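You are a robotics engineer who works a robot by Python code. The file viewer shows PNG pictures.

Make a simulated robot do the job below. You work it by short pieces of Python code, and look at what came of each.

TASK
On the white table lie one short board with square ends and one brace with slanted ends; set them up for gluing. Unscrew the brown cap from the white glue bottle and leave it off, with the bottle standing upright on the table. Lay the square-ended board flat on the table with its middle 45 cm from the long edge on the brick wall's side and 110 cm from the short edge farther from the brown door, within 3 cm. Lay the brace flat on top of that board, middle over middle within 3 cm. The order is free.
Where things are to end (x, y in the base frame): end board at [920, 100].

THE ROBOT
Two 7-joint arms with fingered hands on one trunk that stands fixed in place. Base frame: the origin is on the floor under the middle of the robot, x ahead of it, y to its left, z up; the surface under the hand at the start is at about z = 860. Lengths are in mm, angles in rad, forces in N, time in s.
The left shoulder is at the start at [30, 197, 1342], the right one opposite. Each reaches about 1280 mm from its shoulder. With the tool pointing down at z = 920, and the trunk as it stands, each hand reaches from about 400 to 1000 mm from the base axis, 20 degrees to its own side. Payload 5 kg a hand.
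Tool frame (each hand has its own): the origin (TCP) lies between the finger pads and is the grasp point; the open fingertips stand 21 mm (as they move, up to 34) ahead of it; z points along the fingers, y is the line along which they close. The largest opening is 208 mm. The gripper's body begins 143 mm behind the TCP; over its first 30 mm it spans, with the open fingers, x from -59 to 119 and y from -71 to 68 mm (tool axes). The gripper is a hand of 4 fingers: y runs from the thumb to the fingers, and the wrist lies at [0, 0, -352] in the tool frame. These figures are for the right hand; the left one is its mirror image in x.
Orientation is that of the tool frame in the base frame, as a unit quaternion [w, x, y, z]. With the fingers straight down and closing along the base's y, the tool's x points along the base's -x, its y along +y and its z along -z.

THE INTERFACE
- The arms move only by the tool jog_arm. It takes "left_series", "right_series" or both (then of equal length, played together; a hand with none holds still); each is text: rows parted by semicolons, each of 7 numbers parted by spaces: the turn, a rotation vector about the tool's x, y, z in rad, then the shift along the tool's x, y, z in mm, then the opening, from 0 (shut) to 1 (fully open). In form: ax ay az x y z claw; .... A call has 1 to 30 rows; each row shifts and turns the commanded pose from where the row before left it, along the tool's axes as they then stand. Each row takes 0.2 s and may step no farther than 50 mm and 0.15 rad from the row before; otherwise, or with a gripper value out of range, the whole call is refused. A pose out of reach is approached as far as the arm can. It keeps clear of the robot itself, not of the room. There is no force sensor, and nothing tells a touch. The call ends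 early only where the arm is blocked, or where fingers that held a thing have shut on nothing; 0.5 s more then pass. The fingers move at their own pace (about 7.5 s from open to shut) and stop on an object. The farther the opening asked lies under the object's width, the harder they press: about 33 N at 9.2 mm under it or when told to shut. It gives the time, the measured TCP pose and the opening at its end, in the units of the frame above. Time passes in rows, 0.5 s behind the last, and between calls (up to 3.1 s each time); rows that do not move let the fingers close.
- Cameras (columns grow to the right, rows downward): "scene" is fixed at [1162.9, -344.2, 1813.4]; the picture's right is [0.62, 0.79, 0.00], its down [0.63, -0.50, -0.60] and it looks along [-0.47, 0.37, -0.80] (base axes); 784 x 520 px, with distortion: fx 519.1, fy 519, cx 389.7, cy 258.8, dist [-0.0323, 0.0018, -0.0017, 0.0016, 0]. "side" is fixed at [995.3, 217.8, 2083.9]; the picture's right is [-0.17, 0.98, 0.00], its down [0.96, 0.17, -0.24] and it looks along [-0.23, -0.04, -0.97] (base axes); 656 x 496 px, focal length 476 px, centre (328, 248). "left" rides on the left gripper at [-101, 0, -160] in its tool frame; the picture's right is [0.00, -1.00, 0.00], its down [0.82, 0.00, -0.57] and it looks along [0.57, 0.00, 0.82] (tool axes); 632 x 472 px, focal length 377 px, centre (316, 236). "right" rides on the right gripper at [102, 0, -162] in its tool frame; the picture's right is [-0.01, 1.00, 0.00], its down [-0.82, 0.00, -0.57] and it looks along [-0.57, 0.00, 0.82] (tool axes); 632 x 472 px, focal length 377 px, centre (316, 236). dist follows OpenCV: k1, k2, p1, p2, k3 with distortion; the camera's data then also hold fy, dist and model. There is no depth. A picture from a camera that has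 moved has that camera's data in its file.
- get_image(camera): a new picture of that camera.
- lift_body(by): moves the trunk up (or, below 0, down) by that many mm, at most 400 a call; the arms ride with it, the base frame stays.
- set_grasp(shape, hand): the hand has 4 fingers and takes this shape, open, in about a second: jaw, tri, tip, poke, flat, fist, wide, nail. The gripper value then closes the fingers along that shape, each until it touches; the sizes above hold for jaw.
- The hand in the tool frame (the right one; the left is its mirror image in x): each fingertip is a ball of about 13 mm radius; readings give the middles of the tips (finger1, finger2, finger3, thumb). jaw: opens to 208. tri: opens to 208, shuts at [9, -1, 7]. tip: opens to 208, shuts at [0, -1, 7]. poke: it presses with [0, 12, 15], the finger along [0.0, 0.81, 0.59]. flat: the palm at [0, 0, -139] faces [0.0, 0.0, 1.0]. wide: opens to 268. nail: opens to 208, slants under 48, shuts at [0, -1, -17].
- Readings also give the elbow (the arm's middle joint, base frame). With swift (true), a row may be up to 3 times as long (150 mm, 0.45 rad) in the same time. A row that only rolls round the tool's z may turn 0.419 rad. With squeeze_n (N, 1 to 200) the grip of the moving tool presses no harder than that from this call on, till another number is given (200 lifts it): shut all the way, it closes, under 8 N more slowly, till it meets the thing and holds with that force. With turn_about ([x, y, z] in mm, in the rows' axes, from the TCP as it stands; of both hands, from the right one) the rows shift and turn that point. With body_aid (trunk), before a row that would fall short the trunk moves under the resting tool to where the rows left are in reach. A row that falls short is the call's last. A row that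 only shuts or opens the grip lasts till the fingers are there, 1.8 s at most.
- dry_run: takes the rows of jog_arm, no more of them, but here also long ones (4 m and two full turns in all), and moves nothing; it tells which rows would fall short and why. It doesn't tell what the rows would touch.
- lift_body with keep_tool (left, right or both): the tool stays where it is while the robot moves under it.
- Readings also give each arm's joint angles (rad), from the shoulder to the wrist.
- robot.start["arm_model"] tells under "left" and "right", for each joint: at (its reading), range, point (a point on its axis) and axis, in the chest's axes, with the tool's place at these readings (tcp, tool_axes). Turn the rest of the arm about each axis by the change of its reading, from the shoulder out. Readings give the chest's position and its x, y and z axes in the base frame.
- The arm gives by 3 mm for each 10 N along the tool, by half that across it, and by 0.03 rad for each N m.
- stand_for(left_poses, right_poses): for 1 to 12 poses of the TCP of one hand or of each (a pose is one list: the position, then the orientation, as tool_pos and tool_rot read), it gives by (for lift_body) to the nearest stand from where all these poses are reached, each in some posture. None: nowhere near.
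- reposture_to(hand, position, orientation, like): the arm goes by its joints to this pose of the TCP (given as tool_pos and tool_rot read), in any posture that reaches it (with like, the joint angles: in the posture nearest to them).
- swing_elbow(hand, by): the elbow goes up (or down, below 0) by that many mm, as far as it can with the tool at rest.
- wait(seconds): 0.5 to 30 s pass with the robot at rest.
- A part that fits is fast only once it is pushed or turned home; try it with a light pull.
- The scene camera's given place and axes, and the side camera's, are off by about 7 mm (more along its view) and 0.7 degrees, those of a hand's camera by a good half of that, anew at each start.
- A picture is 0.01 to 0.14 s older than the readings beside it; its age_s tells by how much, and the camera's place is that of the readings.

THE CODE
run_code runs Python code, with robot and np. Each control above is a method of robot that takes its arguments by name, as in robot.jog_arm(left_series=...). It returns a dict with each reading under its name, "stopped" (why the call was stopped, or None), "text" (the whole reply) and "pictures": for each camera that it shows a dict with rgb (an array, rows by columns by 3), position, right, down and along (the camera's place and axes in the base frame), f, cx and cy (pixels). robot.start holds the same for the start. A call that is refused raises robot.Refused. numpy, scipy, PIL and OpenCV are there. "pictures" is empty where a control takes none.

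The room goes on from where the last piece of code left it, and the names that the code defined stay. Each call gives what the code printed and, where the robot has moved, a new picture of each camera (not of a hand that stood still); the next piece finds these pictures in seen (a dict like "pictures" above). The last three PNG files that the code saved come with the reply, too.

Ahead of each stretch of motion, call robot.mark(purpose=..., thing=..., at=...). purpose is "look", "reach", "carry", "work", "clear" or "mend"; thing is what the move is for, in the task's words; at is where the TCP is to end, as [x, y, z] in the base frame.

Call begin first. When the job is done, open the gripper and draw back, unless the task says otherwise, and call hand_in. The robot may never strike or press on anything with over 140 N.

Request:
begin()

```text
The code runs in /workdir/runs/start0.
time: 0.0
left_tool_pos: [661.5, 504.1, 1213.6]
left_tool_rot: [-0.001, 0.0, 1.0, -0.002]
left_gripper_width: 207.8
left_shape: jaw
left_fingertips: [[-36.8, 116.8, 8.7], [-0.9, 116.8, 8.5], [36.9, 117.0, 8.1], [0.1, -119.7, 5.7]]
left_joint angles: [-0.033, 0.443, -0.499, 1.497, -0.126, 1.107, 1.21]
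left_elbow: [268.5, 349.5, 1729.7]
right_tool_pos: [794.6, -105.2, 1214.7]
right_tool_rot: [0.0, -0.001, 1.0, -0.001]
right_gripper_width: 207.9
right_shape: jaw
right_fingertips: [[36.5, 116.3, 8.9], [0.5, 115.7, 9.2], [-37.0, 115.5, 9.2], [-0.2, -118.5, 6.9]]
right_joint angles: [-0.201, 0.742, 0.024, 1.248, -0.379, 1.251, -1.215]
right_elbow: [374.9, -240.0, 1671.8]
trunk travel left (down, up): [-195.0, 295.0]
chest position: [6.1, 1.6, 1340.4]
chest axes: [[1.0, -0.0002, -0.0043], [0.0002, 1.0, -0.0012], [0.0043, 0.0012, 1.0]]
at 0 s; pictures: scene, right, left, side
```

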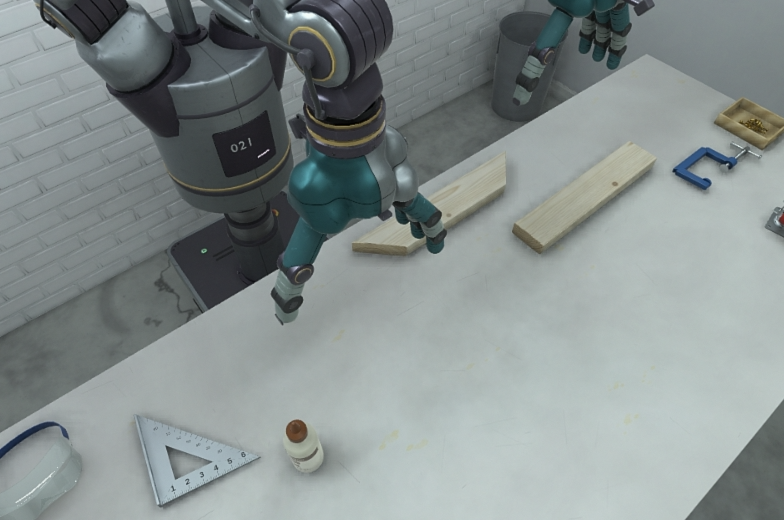

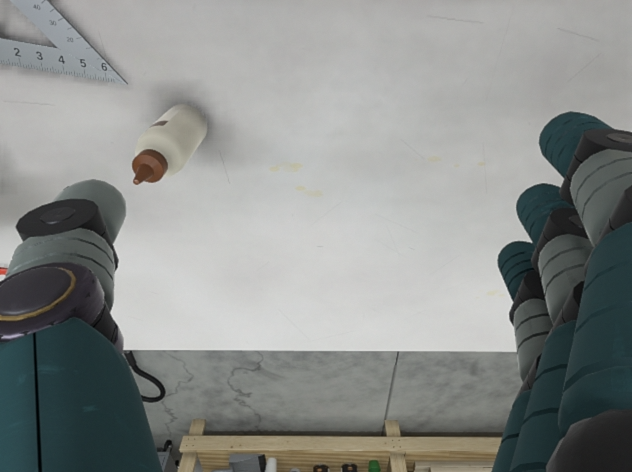

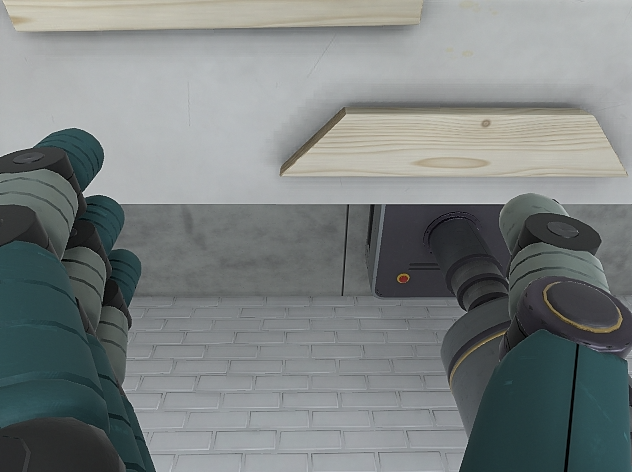

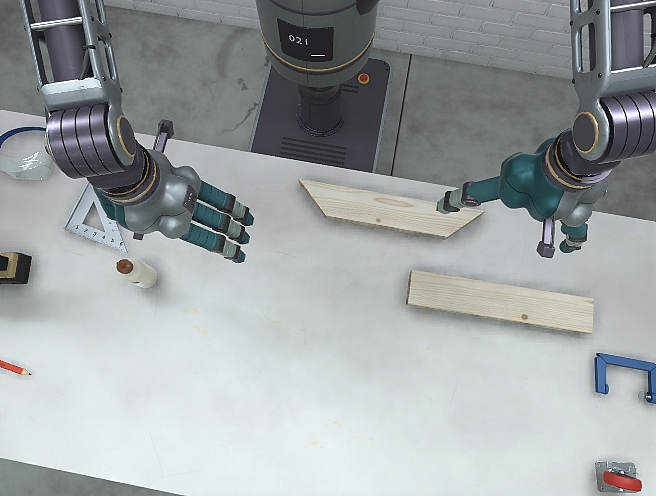

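```python
import numpy as np, cv2
from PIL import Image
S=robot.start
print(S.keys())
print(S['arm_model'])
P0=S['pictures']
for k,p in P0.items():
    print(k,{a:b for a,b in p.items() if a!='rgb'})
    Image.fromarray(p['rgb']).save(f'start_{k}.png')
def crop(p,box,s,name):
    im=Image.fromarray(p['rgb']).crop(box)
    im=im.resize((int(im.width*s),int(im.height*s)),Image.BICUBIC); im.save(name)
crop(P0['side'],(280,160,620,360),4,'a.png')
crop(P0['scene'],(330,120,680,280),4,'b.png')
crop(P0['scene'],(260,400,350,490),10,'c.png')
import os; print(os.getcwd())
```

```text
dict_keys(['stopped', 'text', 'time', 'left_tool_pos', 'left_tool_rot', 'left_gripper_width', 'left_shape', 'left_fingertips', 'left_joint angles', 'left_elbow', 'right_tool_pos', 'right_tool_rot', 'right_gripper_width', 'right_shape', 'right_fingertips', 'right_joint angles', 'right_elbow', 'trunk travel left (down, up)', 'chest position', 'chest axes', 'pictures', 'arm_model'])
{'left': {'at': [-0.03351, 0.44384, -0.49847, 1.49749, -0.12549, 1.10654, 1.21004], 'range': [[-2.25147, 2.25147], [-1.46608, 2.05949], [-2.56563, 2.56563], [0.03491, 2.56563], [-2.86234, 2.86234], [-2.00713, 2.00713], [-3.00197, 3.00197]], 'point': [[24.9, 134.4, -165.2], [24.2, 195.2, 2.1], [85.2, 237.6, 124.9], [262.6, 349.1, 389.6], [397.0, 405.5, 365.7], [649.3, 500.4, 233.2], [649.8, 500.5, 163.2]], 'axis': [[-0.0041, 0.3417, 0.9398], [0.035, 0.9393, -0.3414], [-0.4254, -0.2951, -0.8556], [-0.4015, 0.9087, -0.1138], [-0.8401, -0.316, 0.441], [-0.3527, 0.9357, -0.0015], [-0.0077, -0.0013, 1.0]], 'slides': [False, False, False, False, False, False, False], 'tcp': [652.0, 500.8, -118.9], 'tool_axes': [[-1.0, 0.0003, -0.0077], [0.0003, 1.0, 0.0013], [0.0077, 0.0013, -1.0]]}, 'right': {'at': [-0.20054, 0.74107, 0.02374, 1.24721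, -0.37804, 1.2514, -1.21492], 'range': [[-2.25147, 2.25147], [-1.46608, 2.05949], [-2.56563, 2.56563], [0.03491, 2.56563], [-2.86234, 2.86234], [-2.00713, 2.00713], [-3.00197, 3.00197]], 'point': [[24.9, -137.3, -165.5], [24.2, -198.5, 1.6], [118.6, -216.9, 108.1], [370.2, -242.7, 331.8], [513.3, -206.5, 326.7], [781.3, -107.0, 234.6], [781.8, -106.9, 164.6]], 'axis': [[0.0041, 0.3441, -0.9389], [-0.2006, 0.9201, 0.3363], [0.6584, -0.1276, 0.7418], [-0.2179, 0.9111, 0.35], [0.8924, 0.3311, -0.3065], [-0.3483, 0.9374, -0.0014], [0.0079, 0.0014, -1.0]], 'slides': [False, False, False, False, False, False, False], 'tcp': [784.1, -106.5, -117.5], 'tool_axes': [[-1.0, 0.0001, -0.0079], [0.0001, 1.0, 0.0014], [0.0079, 0.0014, -1.0]]}}
scene {'position': array([1162.9, -344.2, 1813.4]), 'right': array([0.6178, 0.7863, 0.    ]), 'down': array([ 0.6316, -0.4963, -0.5957]), 'along': array([-0.4684,  0.368 , -0.8032]), 'f': 519.1, 'cx': 389.7, 'cy': 258.8, 'fy': 519.0, 'dist': array([-0.0323,  0.0018, -0.0017,  0.0016,  0.    ]), 'model': 'radial', 'age_s': 0.092}
right {'position': array([ 692.3, -103.2, 1377.2]), 'right': array([ 0.0044,  1.    , -0.0018]), 'down': array([ 0.8213, -0.0026,  0.5704]), 'along': array([ 0.5704, -0.0039, -0.8214]), 'f': 376.8, 'cx': 316.0, 'cy': 236.0, 'age_s': 0.028}
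left {'position': array([ 764.6,  503.7, 1372.9]), 'right': array([ 0.005 , -1.    ,  0.0014]), 'down': array([-0.8199, -0.0033,  0.5725]), 'along': array([-0.5725, -0.004 , -0.8199]), 'f': 376.8, 'cx': 316.0, 'cy': 236.0, 'age_s': 0.049}
side {'position': array([ 995.3,  217.8, 2083.9]), 'right': array([-0.1724,  0.985 ,  0.    ]), 'down': array([ 0.9573,  0.1675, -0.2356]), 'along': array([-0.232 , -0.0406, -0.9719]), 'f': 476.3, 'cx': 328.0, 'cy': 248.0, 'age_s': 0.112}
/workdir/runs/start0
at 0 s; pictures: a.png, b.png, c.png
```

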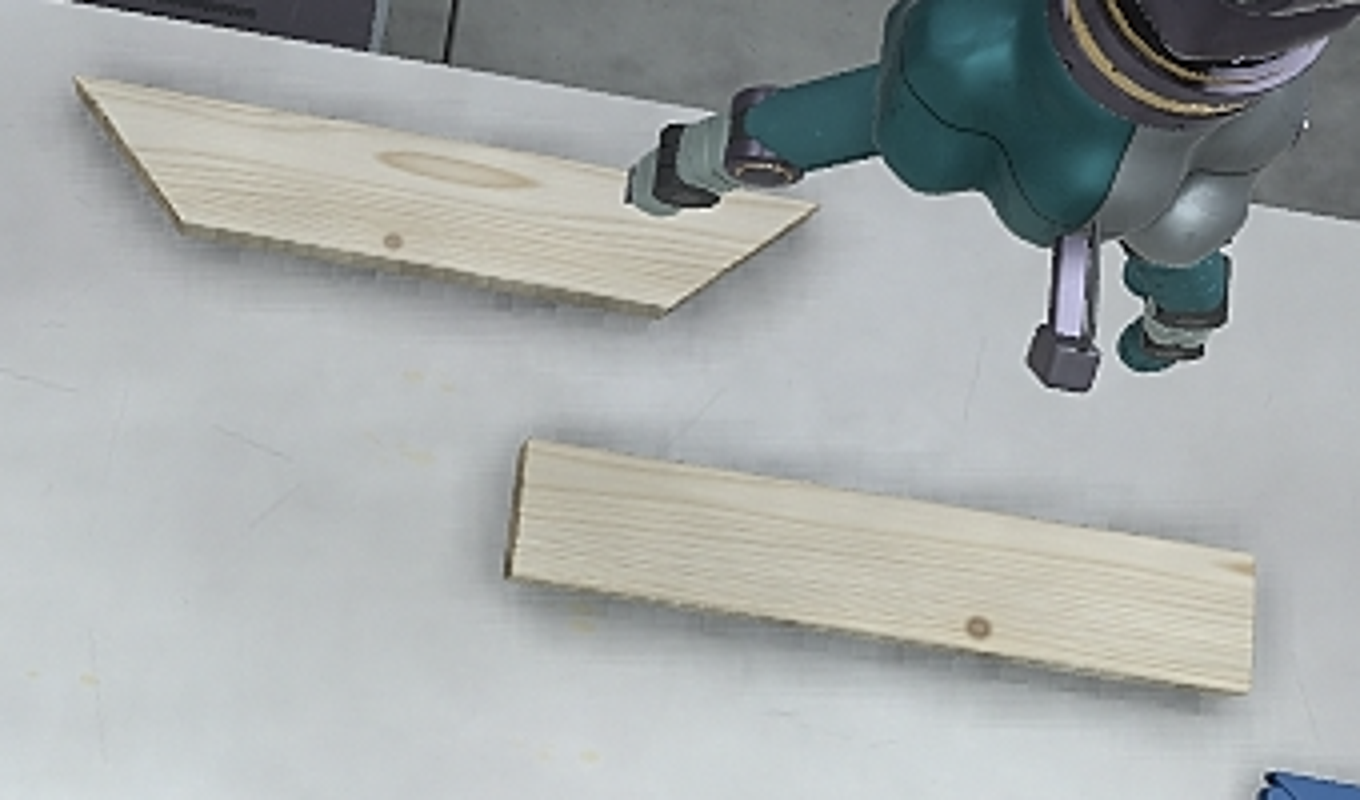

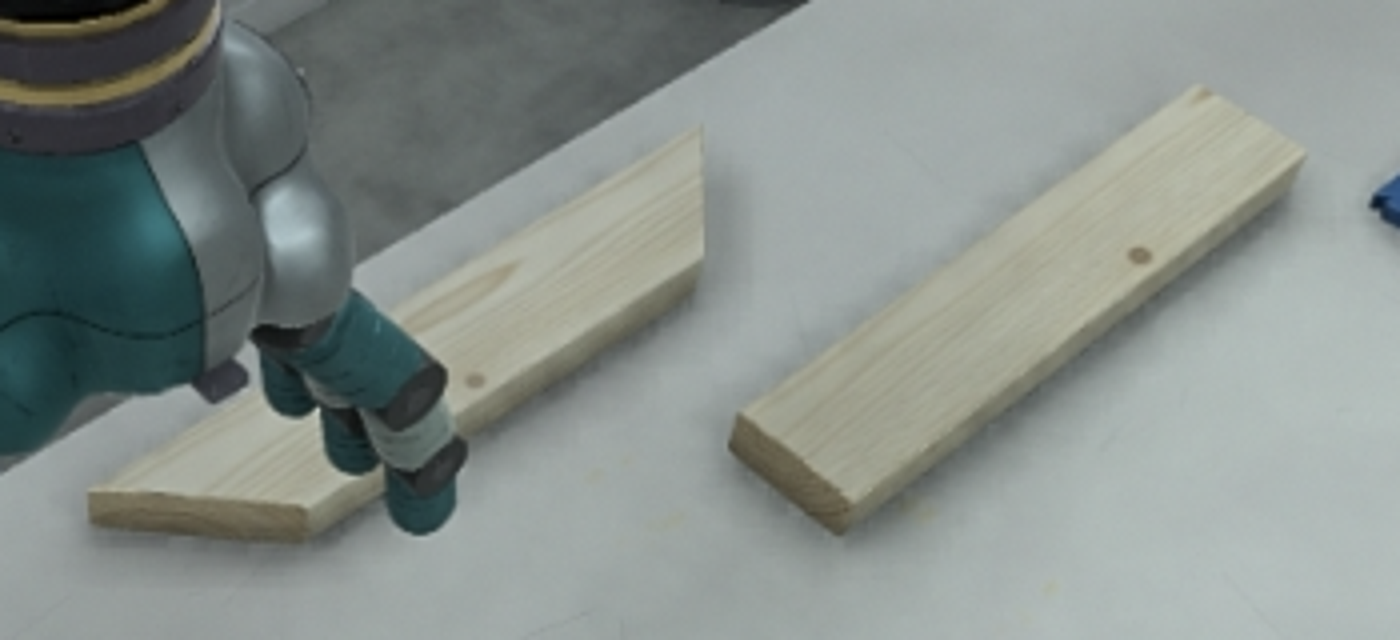

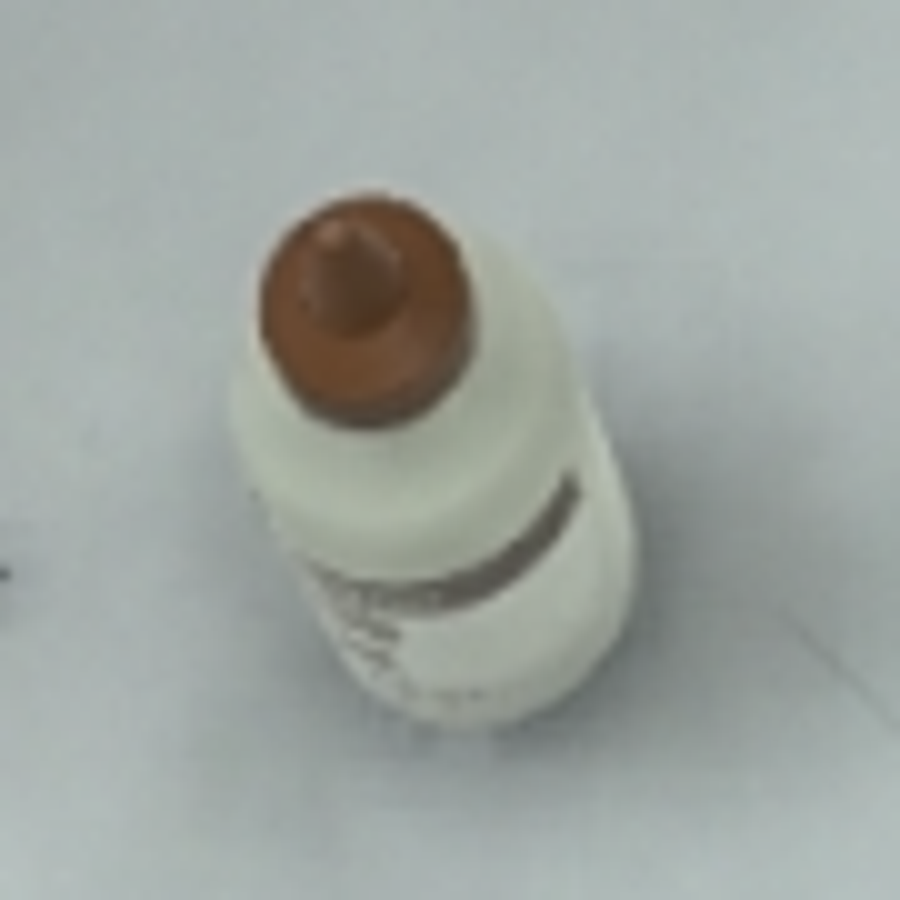

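```python
crop(P0['right'],(100,80,240,200),8,'a.png')
crop(P0['side'],(100,240,180,300),12,'b.png')
crop(P0['left'],(0,0,632,220),2.5,'c.png')
```

```text
at 0 s; pictures: a.png, b.png, c.png
```

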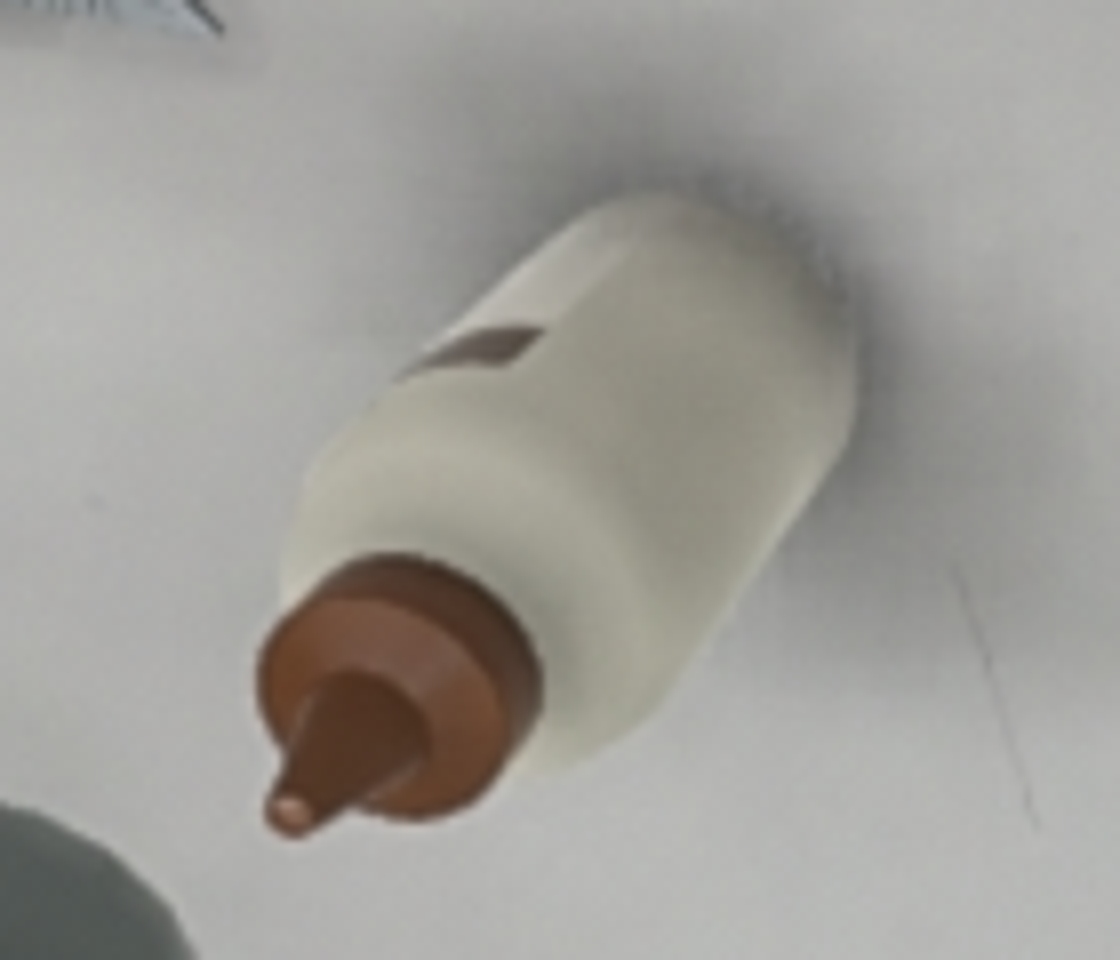

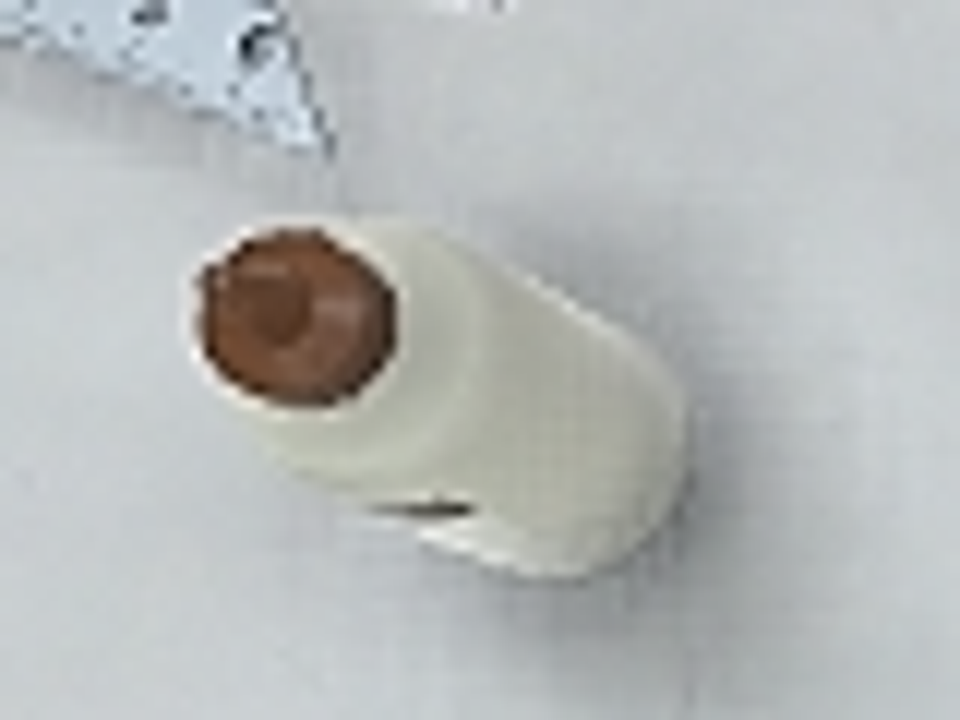

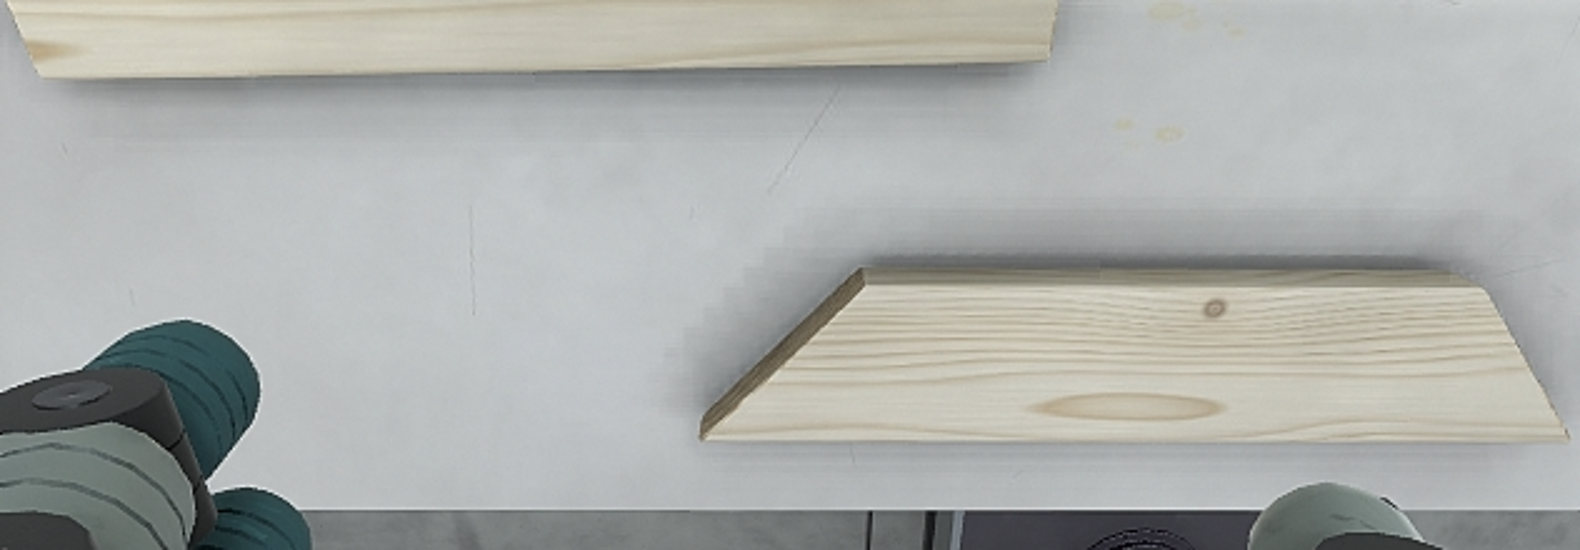

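```python
from scipy.spatial.transform import Rotation as Rot
from scipy.optimize import least_squares
def ray(p,u,v):
    f=p['f']; fy=p.get('fy',f)
    if 'dist' in p:
        K=np.array([[f,0,p['cx']],[0,fy,p['cy']],[0,0,1]])
        x,y=cv2.undistortPoints(np.array([[[u,v]]],float),K,np.array(p['dist'],float))[0,0]
    else: x,y=(u-p['cx'])/f,(v-p['cy'])/fy
    d=x*np.array(p['right'])+y*np.array(p['down'])+np.array(p['along'])
    return np.array(p['position'],float),d/np.linalg.norm(d)
def proj(p,X):
    X=np.atleast_2d(np.array(X,float))-p['position']
    z=X@p['along'];x=X@p['right']/z;y=X@p['down']/z
    if 'dist' in p:
        k1,k2,p1,p2,k3=p['dist'];r=x*x+y*y;g=1+k1*r+k2*r*r
        x,y=x*g+2*p1*x*y+p2*(r+2*x*x),y*g+p1*(r+2*y*y)+2*p2*x*y
    return np.c_[p['cx']+p['f']*x,p['cy']+p.get('fy',p['f'])*y]
def onz(p,u,v,z):
    o,d=ray(p,u,v);return o+d*(z-o[2])/d[2]
def tri(obs):
    A=np.zeros((3,3));b=np.zeros(3);rs=[ray(*o) for o in obs]
    for o,d in rs:
        M=np.eye(3)-np.outer(d,d);A+=M;b+=M@o
    X=np.linalg.solve(A,b)
    return X,[round(float(np.linalg.norm(np.cross(X-o,d))),1) for o,d in rs]
np.set_printoptions(precision=2,suppress=True,linewidth=150)
sd=lambda x,y:('side',280+x/4,160+y/4)
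sc=lambda x,y:('scene',330+x/4,120+y/4)
lf=lambda x,y:('left',x/2.5,y/2.5)
OBS={
'br1':[sd(77,76),sc(89,492),lf(1570,441)],
'br2':[sd(185,223),sc(307,507),lf(1485,288)],
'br3':[sd(667,311),sc(703,256),lf(866,285)],
'br4':[sd(820,206),sc(701,123),lf(701,440)],
'brk':[sd(393,241),sc(475,381),lf(1214,308)],
'bo1':[sd(529,439),sc(739,412),lf(1049,60)],
'bo2':[sd(511,574),sc(851,508)],
'bo3':[sd(1251,692),sc(1307,153)],
'bo4':[sd(1255,556),sc(1200,85),lf(41,78)],
'bok':[sd(978,627),sc(1139,256)],
'tip':[('scene',260+33.3,400+23.3),('right',100+290/8,80+812/8),('side',100+212/12,240+280/12)],
'sq':[('scene',261,457.4),('right',128,84.4),('side',100+332/12,240+155/12)],
}
for k,o in OBS.items():
    print(k,*tri([(P0[c],u,v) for c,u,v in o]))
for c,pts in [('left',[(130,204),(500,204)]),('right',[(130,350),(510,352)]),('side',[(0,110),(250,152),(656,220),(0,458),(185,495)]),('scene',[(646,54),(0,432),(686,519),(783,400),(740,97)])]:
    for q in pts: print(c,q,onz(P0[c],*q,860))
```

```text
br1 [526.3   51.   872.96] [7.0, 4.3, 3.7]
br2 [615.99 141.13 876.67] [8.1, 4.8, 4.0]
br3 [616.44 464.61 874.19] [10.3, 5.9, 4.4]
br4 [525.8  556.59 871.25] [10.8, 5.7, 5.2]
brk [604.57 279.84 876.85] [7.5, 4.3, 3.5]
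bo1 [719.85 386.19 876.25] [8.4, 4.3, 4.2]
bo2 [807.85 391.34 865.28] [5.7, 5.7]
bo3 [798.07 858.87 867.39] [9.4, 9.4]
bo4 [708.86 860.68 863.87] [10.4, 7.3, 3.1]
bok [788.8  685.27 871.45] [8.1, 8.1]
tip [ 862.34 -290.73 1028.85] [4.3, 4.0, 2.6]
sq [ 808.6  -359.81  845.33] [3.9, 4.8, 3.8]
left (130, 204) [466.41 792.78 860.  ]
left (500, 204) [468.84 212.9  860.  ]
right (130, 350) [1344.22 -500.97  860.  ]
right (510, 352) [1352.48  304.79  860.  ]
side (0, 110) [ 466.21 -821.63  860.  ]
side (250, 152) [470.06 -94.22 860.  ]
side (656, 220) [ 475.36 1019.89  860.  ]
side (0, 458) [1346.61 -516.08  860.  ]
side (185, 495) [1349.02  -61.27  860.  ]
scene (646, 54) [ 469.14 1267.3   860.  ]
scene (0, 432) [ 474.28 -731.48  860.  ]
scene (686, 519) [1346.69  146.64  860.  ]
scene (783, 400) [1344.13  478.59  860.  ]
scene (740, 97) [ 783.12 1301.54  860.  ]
at 0 s; pictures: none, as the robot has not moved
```

```python
def R_of(q): return Rot.from_quat([q[1],q[2],q[3],q[0]]).as_matrix()
def q_of(R):
    q=Rot.from_matrix(R).as_quat(); return [float(q[3]),float(q[0]),float(q[1]),float(q[2])]
def tips(r,h):
    return np.array(r[h+'_tool_pos'])+np.array(r[h+'_fingertips'])@R_of(r[h+'_tool_rot']).T
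from PIL import ImageDraw
def overlay(p,box,s,name,balls=(),lines=()):
    im=Image.fromarray(p['rgb']).crop(box)
    im=im.resize((int(im.width*s),int(im.height*s)),Image.BICUBIC); d=ImageDraw.Draw(im)
    for X,r in balls:
        u=(proj(p,X)[0]-box[:2])*s; rr=r*p['f']/((X-p['position'])@p['along'])*s
        if rr>0: d.ellipse([u[0]-rr,u[1]-rr,u[0]+rr,u[1]+rr],outline=(255,0,0))
    for L in lines:
        u=(proj(p,L)-box[:2])*s; d.line([tuple(a) for a in u],fill=(255,0,0))
    im.save(name)
B=[(t,13) for h in('left','right') for t in tips(S,h)]
overlay(P0['scene'],(250,0,660,340),3.5,'a.png',B)
overlay(P0['side'],(50,100,620,290),2.7,'b.png',B)
overlay(P0['right'],(0,0,632,472),2,'c.png',B[4:])
```

```text
at 0 s; pictures: a.png, b.png, c.png
```

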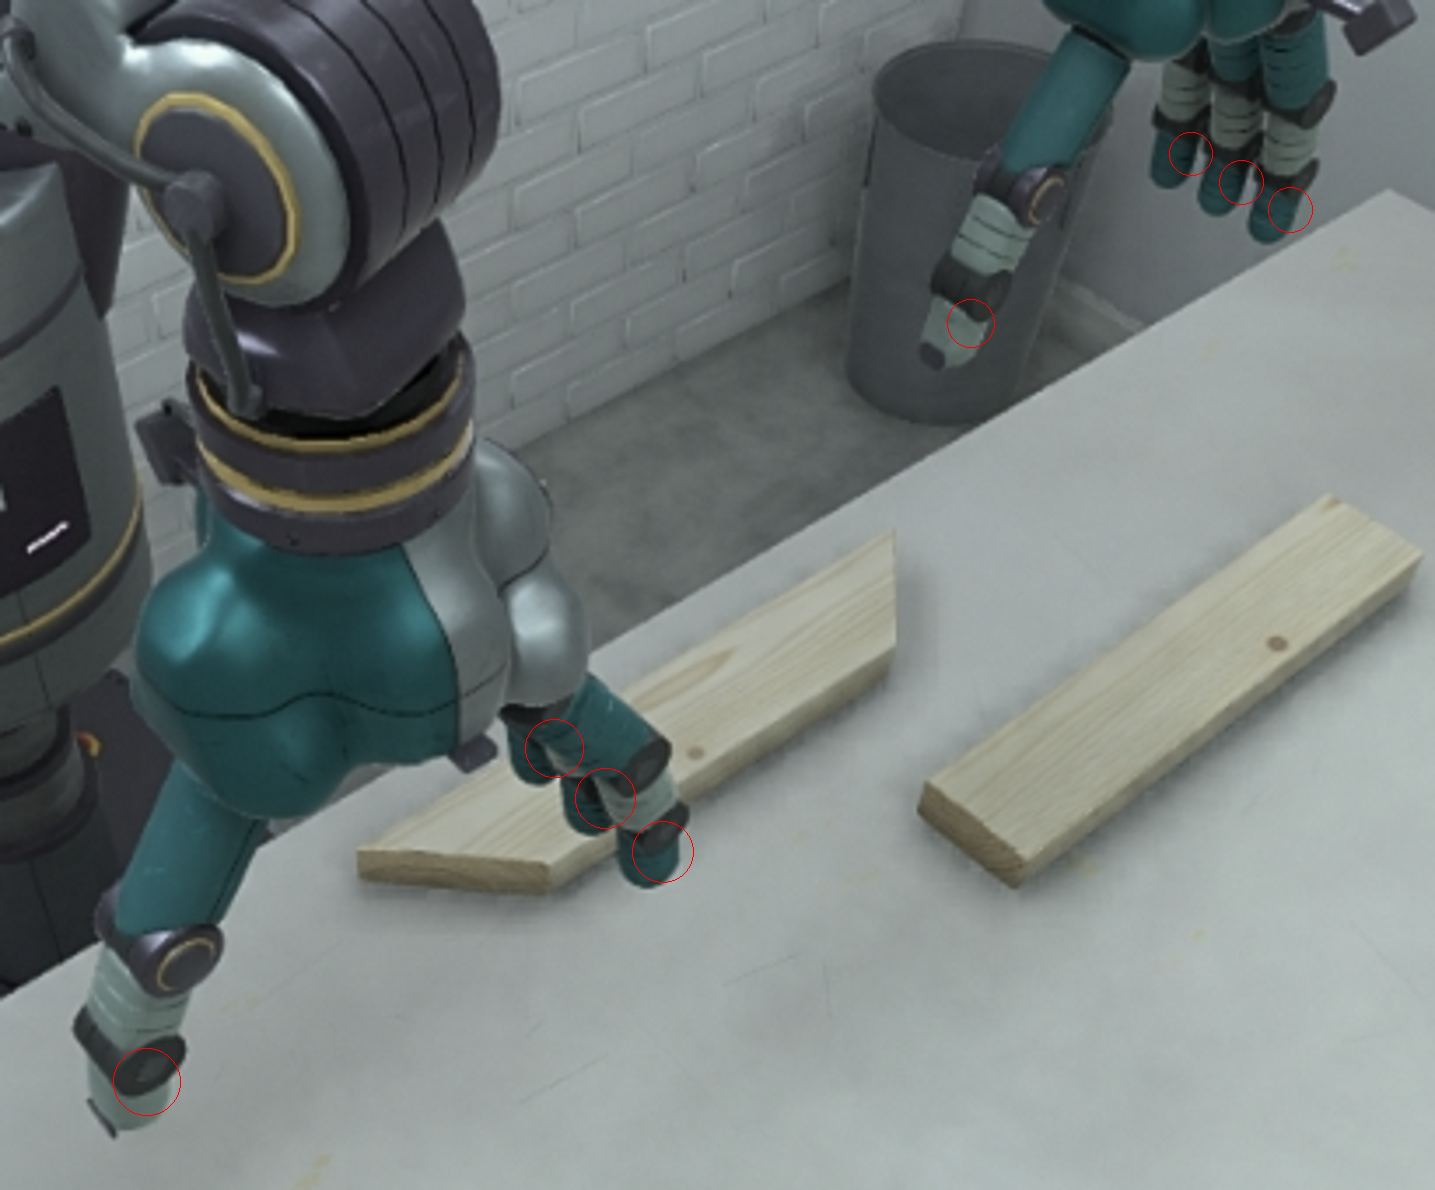

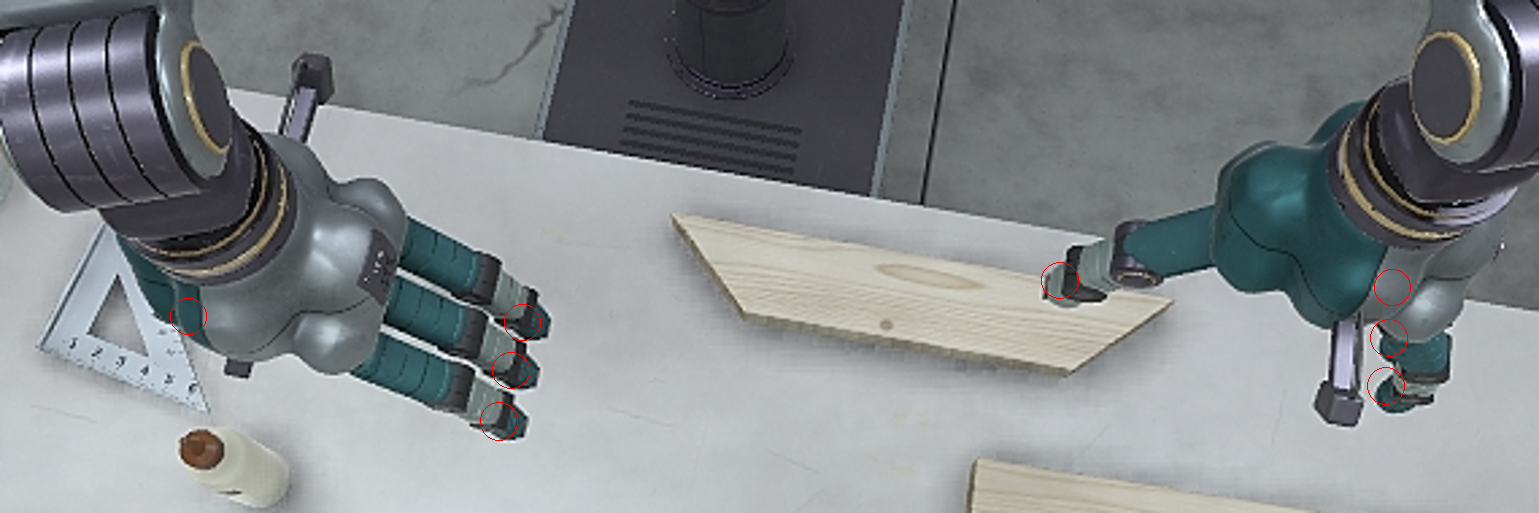

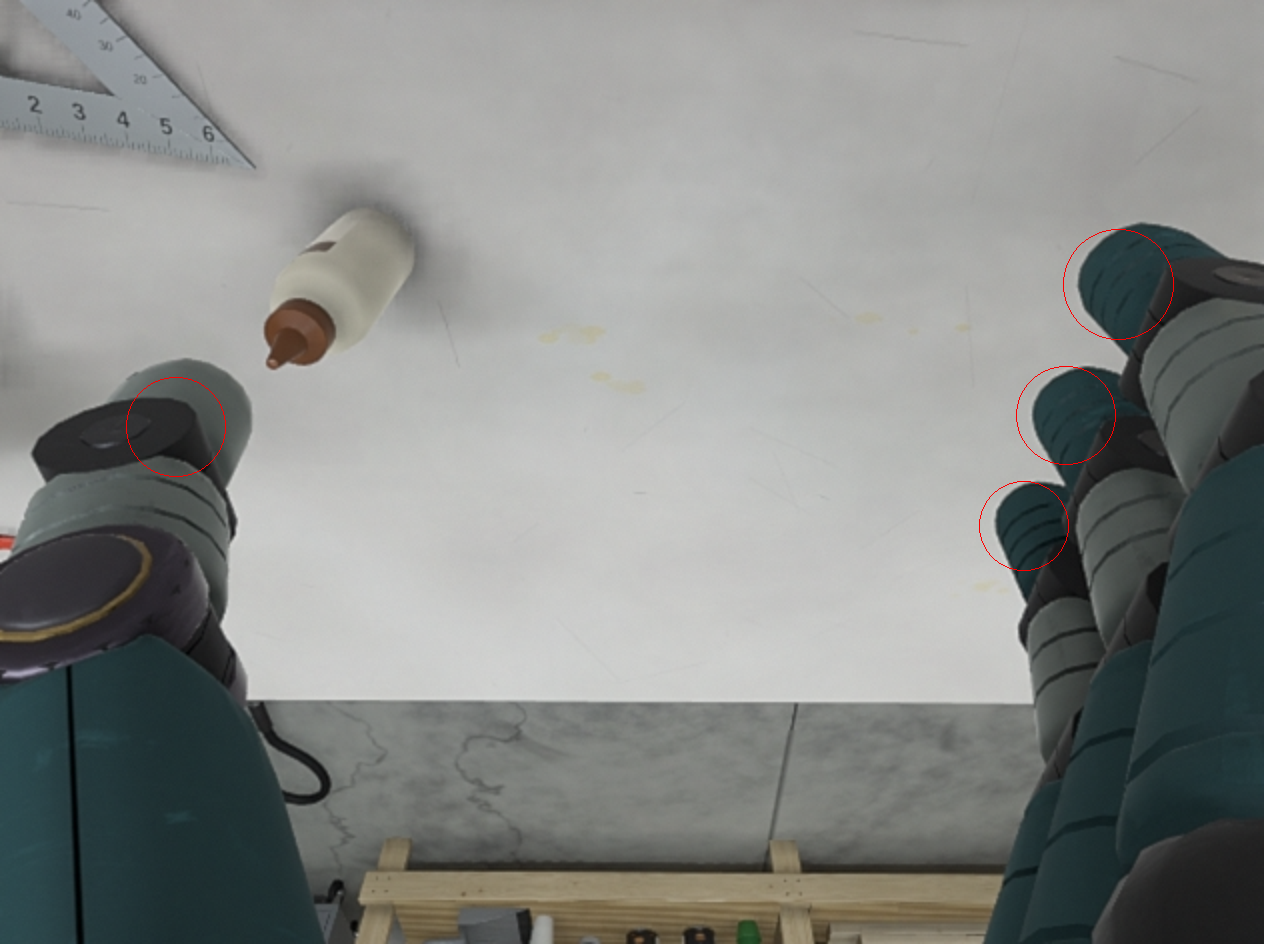

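```python
from scipy import ndimage as ndi
def stains(p,thr=2.5,sig=1.0):
    a=p['rgb'].astype(float); y=(a[...,0]+a[...,1])/2-a[...,2]
    y=ndi.gaussian_filter(y,sig); bg=ndi.median_filter(y,25); d=y-bg
    L,n=ndi.label(d>thr); out=[]
    for i in range(1,n+1):
        m=L==i
        if 3<m.sum()<500:
            c=ndi.center_of_mass(np.where(m,d-thr,0)); u,v=c[1]+.5,c[0]+.5
            w=a[max(0,int(v)-6):int(v)+7,max(0,int(u)-6):int(u)+7].mean(2)
            if w.min()>130 and w.std()<6 and bg[int(v),int(u)]<8: out.append((u,v,m.sum(),d[m].max()))
    return out
for c in P0:
    print(c)
    for u,v,n,m in stains(P0[c],3.5): print('  %.1f %.1f n%d m%.1f'%(u,v,n,m),onz(P0[c],u,v,860)[:2])
```

```text
scene
  634.3 74.5 n50 m8.2 [ 515.21 1139.7 ]
  681.6 81.6 n40 m8.1 [ 628.73 1226.7 ]
  595.6 100.2 n28 m7.3 [523.45 937.19]
  486.8 235.1 n6 m4.7 [694.02 316.5 ]
  478.6 239.1 n18 m6.3 [690.76 292.73]
  497.6 250.6 n37 m8.4 [742.58 303.58]
  592.8 267.0 n23 m9.4 [909.85 439.99]
  586.5 274.4 n8 m4.7 [914.21 412.61]
  318.4 286.6 n31 m5.8 [569.75 -77.96]
  339.0 336.1 n96 m14.9 [ 698.4  -112.33]
  497.8 349.1 n26 m10.2 [921.94 124.01]
  486.5 360.1 n12 m6.2 [925.25  88.79]
  470.0 366.5 n52 m12.1 [914.91  53.32]
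  652.9 367.6 n28 m12.4 [1143.69  337.52]
  644.3 376.8 n39 m7.0 [1144.78  307.32]
  616.8 385.8 n100 m16.1 [1122.54  249.39]
  649.9 382.5 n9 m5.3 [1158.86  306.  ]
  629.7 419.2 n136 m18.6 [1179.33  214.17]
  390.2 438.6 n226 m22.4 [ 929.15 -159.57]
  625.1 433.1 n12 m5.3 [1190.19  185.91]
  416.5 445.8 n177 m20.6 [ 968.73 -130.14]
right
  141.7 136.4 n15 m4.2 [ 879.4  -351.29]
  434.3 159.1 n93 m14.2 [915.  68.]
  287.9 167.4 n294 m21.6 [ 927.35 -146.86]
  481.3 163.9 n44 m15.3 [922.82 138.58]
  456.8 165.8 n26 m9.3 [925.73 103.11]
  308.2 191.3 n212 m20.7 [ 967.36 -117.26]
  494.1 293.4 n118 m15.6 [1183.03  226.31]
  477.4 297.8 n6 m4.7 [1194.13  197.87]
left
  468.3 5.9 n183 m12.2 [733.97 325.51]
  494.5 12.8 n49 m10.3 [727.22 293.07]
  449.6 49.8 n50 m15.3 [687.52 337.56]
  467.2 53.5 n90 m17.2 [683.52 314.88]
  453.3 57.7 n11 m4.9 [678.69 331.09]
side
  255.1 186.5 n24 m6.1 [567.48 -59.14]
  636.6 237.4 n64 m9.7 [533.11 969.71]
  383.6 254.1 n21 m9.1 [694.25 313.8 ]
  391.9 257.0 n13 m6.2 [698.05 336.4 ]
  384.7 274.3 n39 m9.7 [747.17 324.47]
  192.5 311.8 n131 m22.1 [ 928.59 -146.1 ]
  275.5 322.0 n43 m12.5 [917.4   68.37]
  200.0 329.6 n103 m18.1 [ 969.19 -116.74]
  288.2 328.5 n7 m5.6 [927.91 103.32]
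  302.2 330.0 n21 m10.8 [925.27 139.1 ]
  416.1 348.6 n17 m6.7 [921.49 429.84]
  427.6 349.2 n25 m11.5 [917.82 458.47]
  330.0 419.1 n12 m4.9 [1124.07  245.3 ]
  337.0 422.9 n63 m15.5 [1129.75  263.5 ]
  358.6 437.0 n39 m7.2 [1152.52  320.17]
  371.0 439.0 n26 m12.0 [1151.81  350.25]
  317.3 444.3 n104 m18.5 [1185.74  225.11]
  356.9 442.9 n6 m4.5 [1166.27  318.24]
  304.8 446.7 n8 m5.2 [1196.33  196.39]
at 0 s; pictures: none, as the robot has not moved
```

```python
ST=[dict(scene=(390.2,438.6),right=(287.9,167.4),side=(192.5,311.8)),
dict(scene=(416.5,445.8),right=(308.2,191.3),side=(200,329.6)),
dict(scene=(470,366.5),right=(434.3,159.1),side=(275.5,322)),
dict(scene=(497.8,349.1),right=(481.3,163.9),side=(302.2,330)),
dict(scene=(486.5,360.1),right=(456.8,165.8),side=(288.2,328.5)),
dict(scene=(629.7,419.2),right=(494.1,293.4),side=(317.3,444.3)),
dict(scene=(592.8,267),side=(427.6,349.2)),
dict(scene=(478.6,239.1),left=(467.2,53.5),side=(383.6,254.1)),
dict(scene=(486.8,235.1),left=(449.6,49.8),side=(391.9,257)),
dict(scene=(497.6,250.6),left=(468.3,5.9),side=(384.7,274.3)),
dict(scene=(318.4,286.6),side=(255.1,186.5)),
dict(scene=(595.6,100.2),side=(636.6,237.4)),
dict(scene=(652.9,367.6),side=(371,439))]
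def corr(p,c):
    # c: shift (cam axes, mm), rotvec (cam axes)
    M=np.c_[p['right'],p['down'],p['along']]
    q=dict(p); q['position']=np.array(p['position'])+M@c[:3]
    M2=M@Rot.from_rotvec(c[3:6]).as_matrix()
    q['right'],q['down'],q['along']=M2.T
    return q
def edge_v(p,u,v0,w=5):
    g=p['rgb'].astype(float).mean(2)[int(v0)-w:int(v0)+w+1,u]; d=np.abs(np.diff(g)); i=d.argmax()
    lo,hi=max(0,i-1),min(len(d),i+2)
    return u+.5,int(v0)-w+1+(d[lo:hi]*np.arange(lo,hi)).sum()/d[lo:hi].sum()
EN=[('left',*edge_v(P0['left'],u,204)) for u in(135,250,330,480)]+[('side',*edge_v(P0['side'],u,110+u*110/656)) for u in(5,200,260,370,650)]+[('scene',*edge_v(P0['scene'],u,432-u*378/646)) for u in(10,100,220,260,470,600,640)]
EF=[('right',*edge_v(P0['right'],u,351)) for u in(150,300,500)]+[('side',*edge_v(P0['side'],u,458+u*.2)) for u in(5,80,140)]+[('scene',*edge_v(P0['scene'],u,519-(u-686)*119/97)) for u in(700,740,780)]
cams=['scene','side','left','right']; keys=list(OBS)
X0=np.array([tri([(P0[c],u,v) for c,u,v in OBS[k]])[0] for k in keys])
Y0=np.array([onz(P0['side'],*s['side'],860)[:2] for s in ST])
def unpack(x):
    C={c:x[6*i:6*i+6]*[1,1,1,.001,.001,.001] for i,c in enumerate(cams)}
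    g=x[24:30]; X=x[30:30+X0.size].reshape(-1,3); Y=x[30+X0.size:].reshape(-1,2)
    return C,g,X,Y
def res(x):
    C,g,X,Y=unpack(x); zt,zb,xn,xf,sl,zb2=g; Q={c:corr(P0[c],C[c]) for c in cams}; r=[]
    for c in cams:
        k=1 if c in('scene','side') else .55
        r+=list(C[c][:3]/(np.array([4,4,7])*k))+list(C[c][3:]/(np.radians(.45)*k))
    for k,Xk in zip(keys,X):
        for c,u,v in OBS[k]: r+=list((proj(Q[c],Xk)[0]-[u,v])/.5)
        if k[:2]=='br': r.append((Xk[2]-zb)/.5)
        if k[:2]=='bo': r.append((Xk[2]-zb2)/.5)
    for s,y in zip(ST,Y):
        for c,uv in s.items(): r+=list((proj(Q[c],[*y,zt])[0]-uv)/.5)
    for E,xx in((EN,xn),(EF,xf)):
        for c,u,v in E:
            W=onz(Q[c],u,v,zt); r.append((W[0]-xx-sl*W[1]/1000)/1.5)
    r+=[(zt-860)/4,(xn-470)/4,sl/3]
    return np.array(r)
x0=np.r_[np.zeros(24),860,890,470,1348,0,890,X0.ravel(),Y0.ravel()]
sol=least_squares(res,x0,loss='soft_l1')
CAL,g,X,Y=unpack(sol.x)
print(np.sqrt((sol.fun**2).mean()),np.abs(sol.fun).max(),g)
for c in cams: print(c,CAL[c][:3],np.degrees(CAL[c][3:]))
PT=dict(zip(keys,X))
for k in PT: print(k,PT[k])
Q0={c:corr(P0[c],CAL[c]) for c in cams}
overlay(Q0['scene'],(250,0,660,340),3.5,'a.png',B)
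overlay(Q0['side'],(50,100,620,290),2.7,'b.png',B)
overlay(Q0['right'],(0,0,632,472),2,'c.png',B[4:])
```

```text
0.46054719105231473 2.644827061906763 [ 858.37  893.74  468.43 1347.08    0.13  894.24]
scene [ 3.53 -2.76  1.02] [0.3  0.29 0.24]
side [-1.81 -1.76  3.34] [ 0.14 -0.06 -0.51]
left [ -0.12  -0.84 -10.18] [0.01 0.12 0.18]
right [-0.57 -0.49 -0.22] [ 0.11 -0.05 -0.3 ]
br1 [534.55  54.77 893.39]
br2 [621.84 142.15 893.92]
br3 [622.58 461.67 893.74]
br4 [534.98 550.91 893.71]
brk [610.8  279.48 893.88]
bo1 [724.22 384.3  894.36]
bo2 [811.59 384.47 894.14]
bo3 [800.81 843.23 894.19]
bo4 [715.69 842.09 894.24]
bok [791.23 675.44 894.29]
tip [ 861.19 -285.39 1037.41]
sq [ 808.9  -352.49  860.41]
at 0 s; pictures: a.png, b.png, c.png
```

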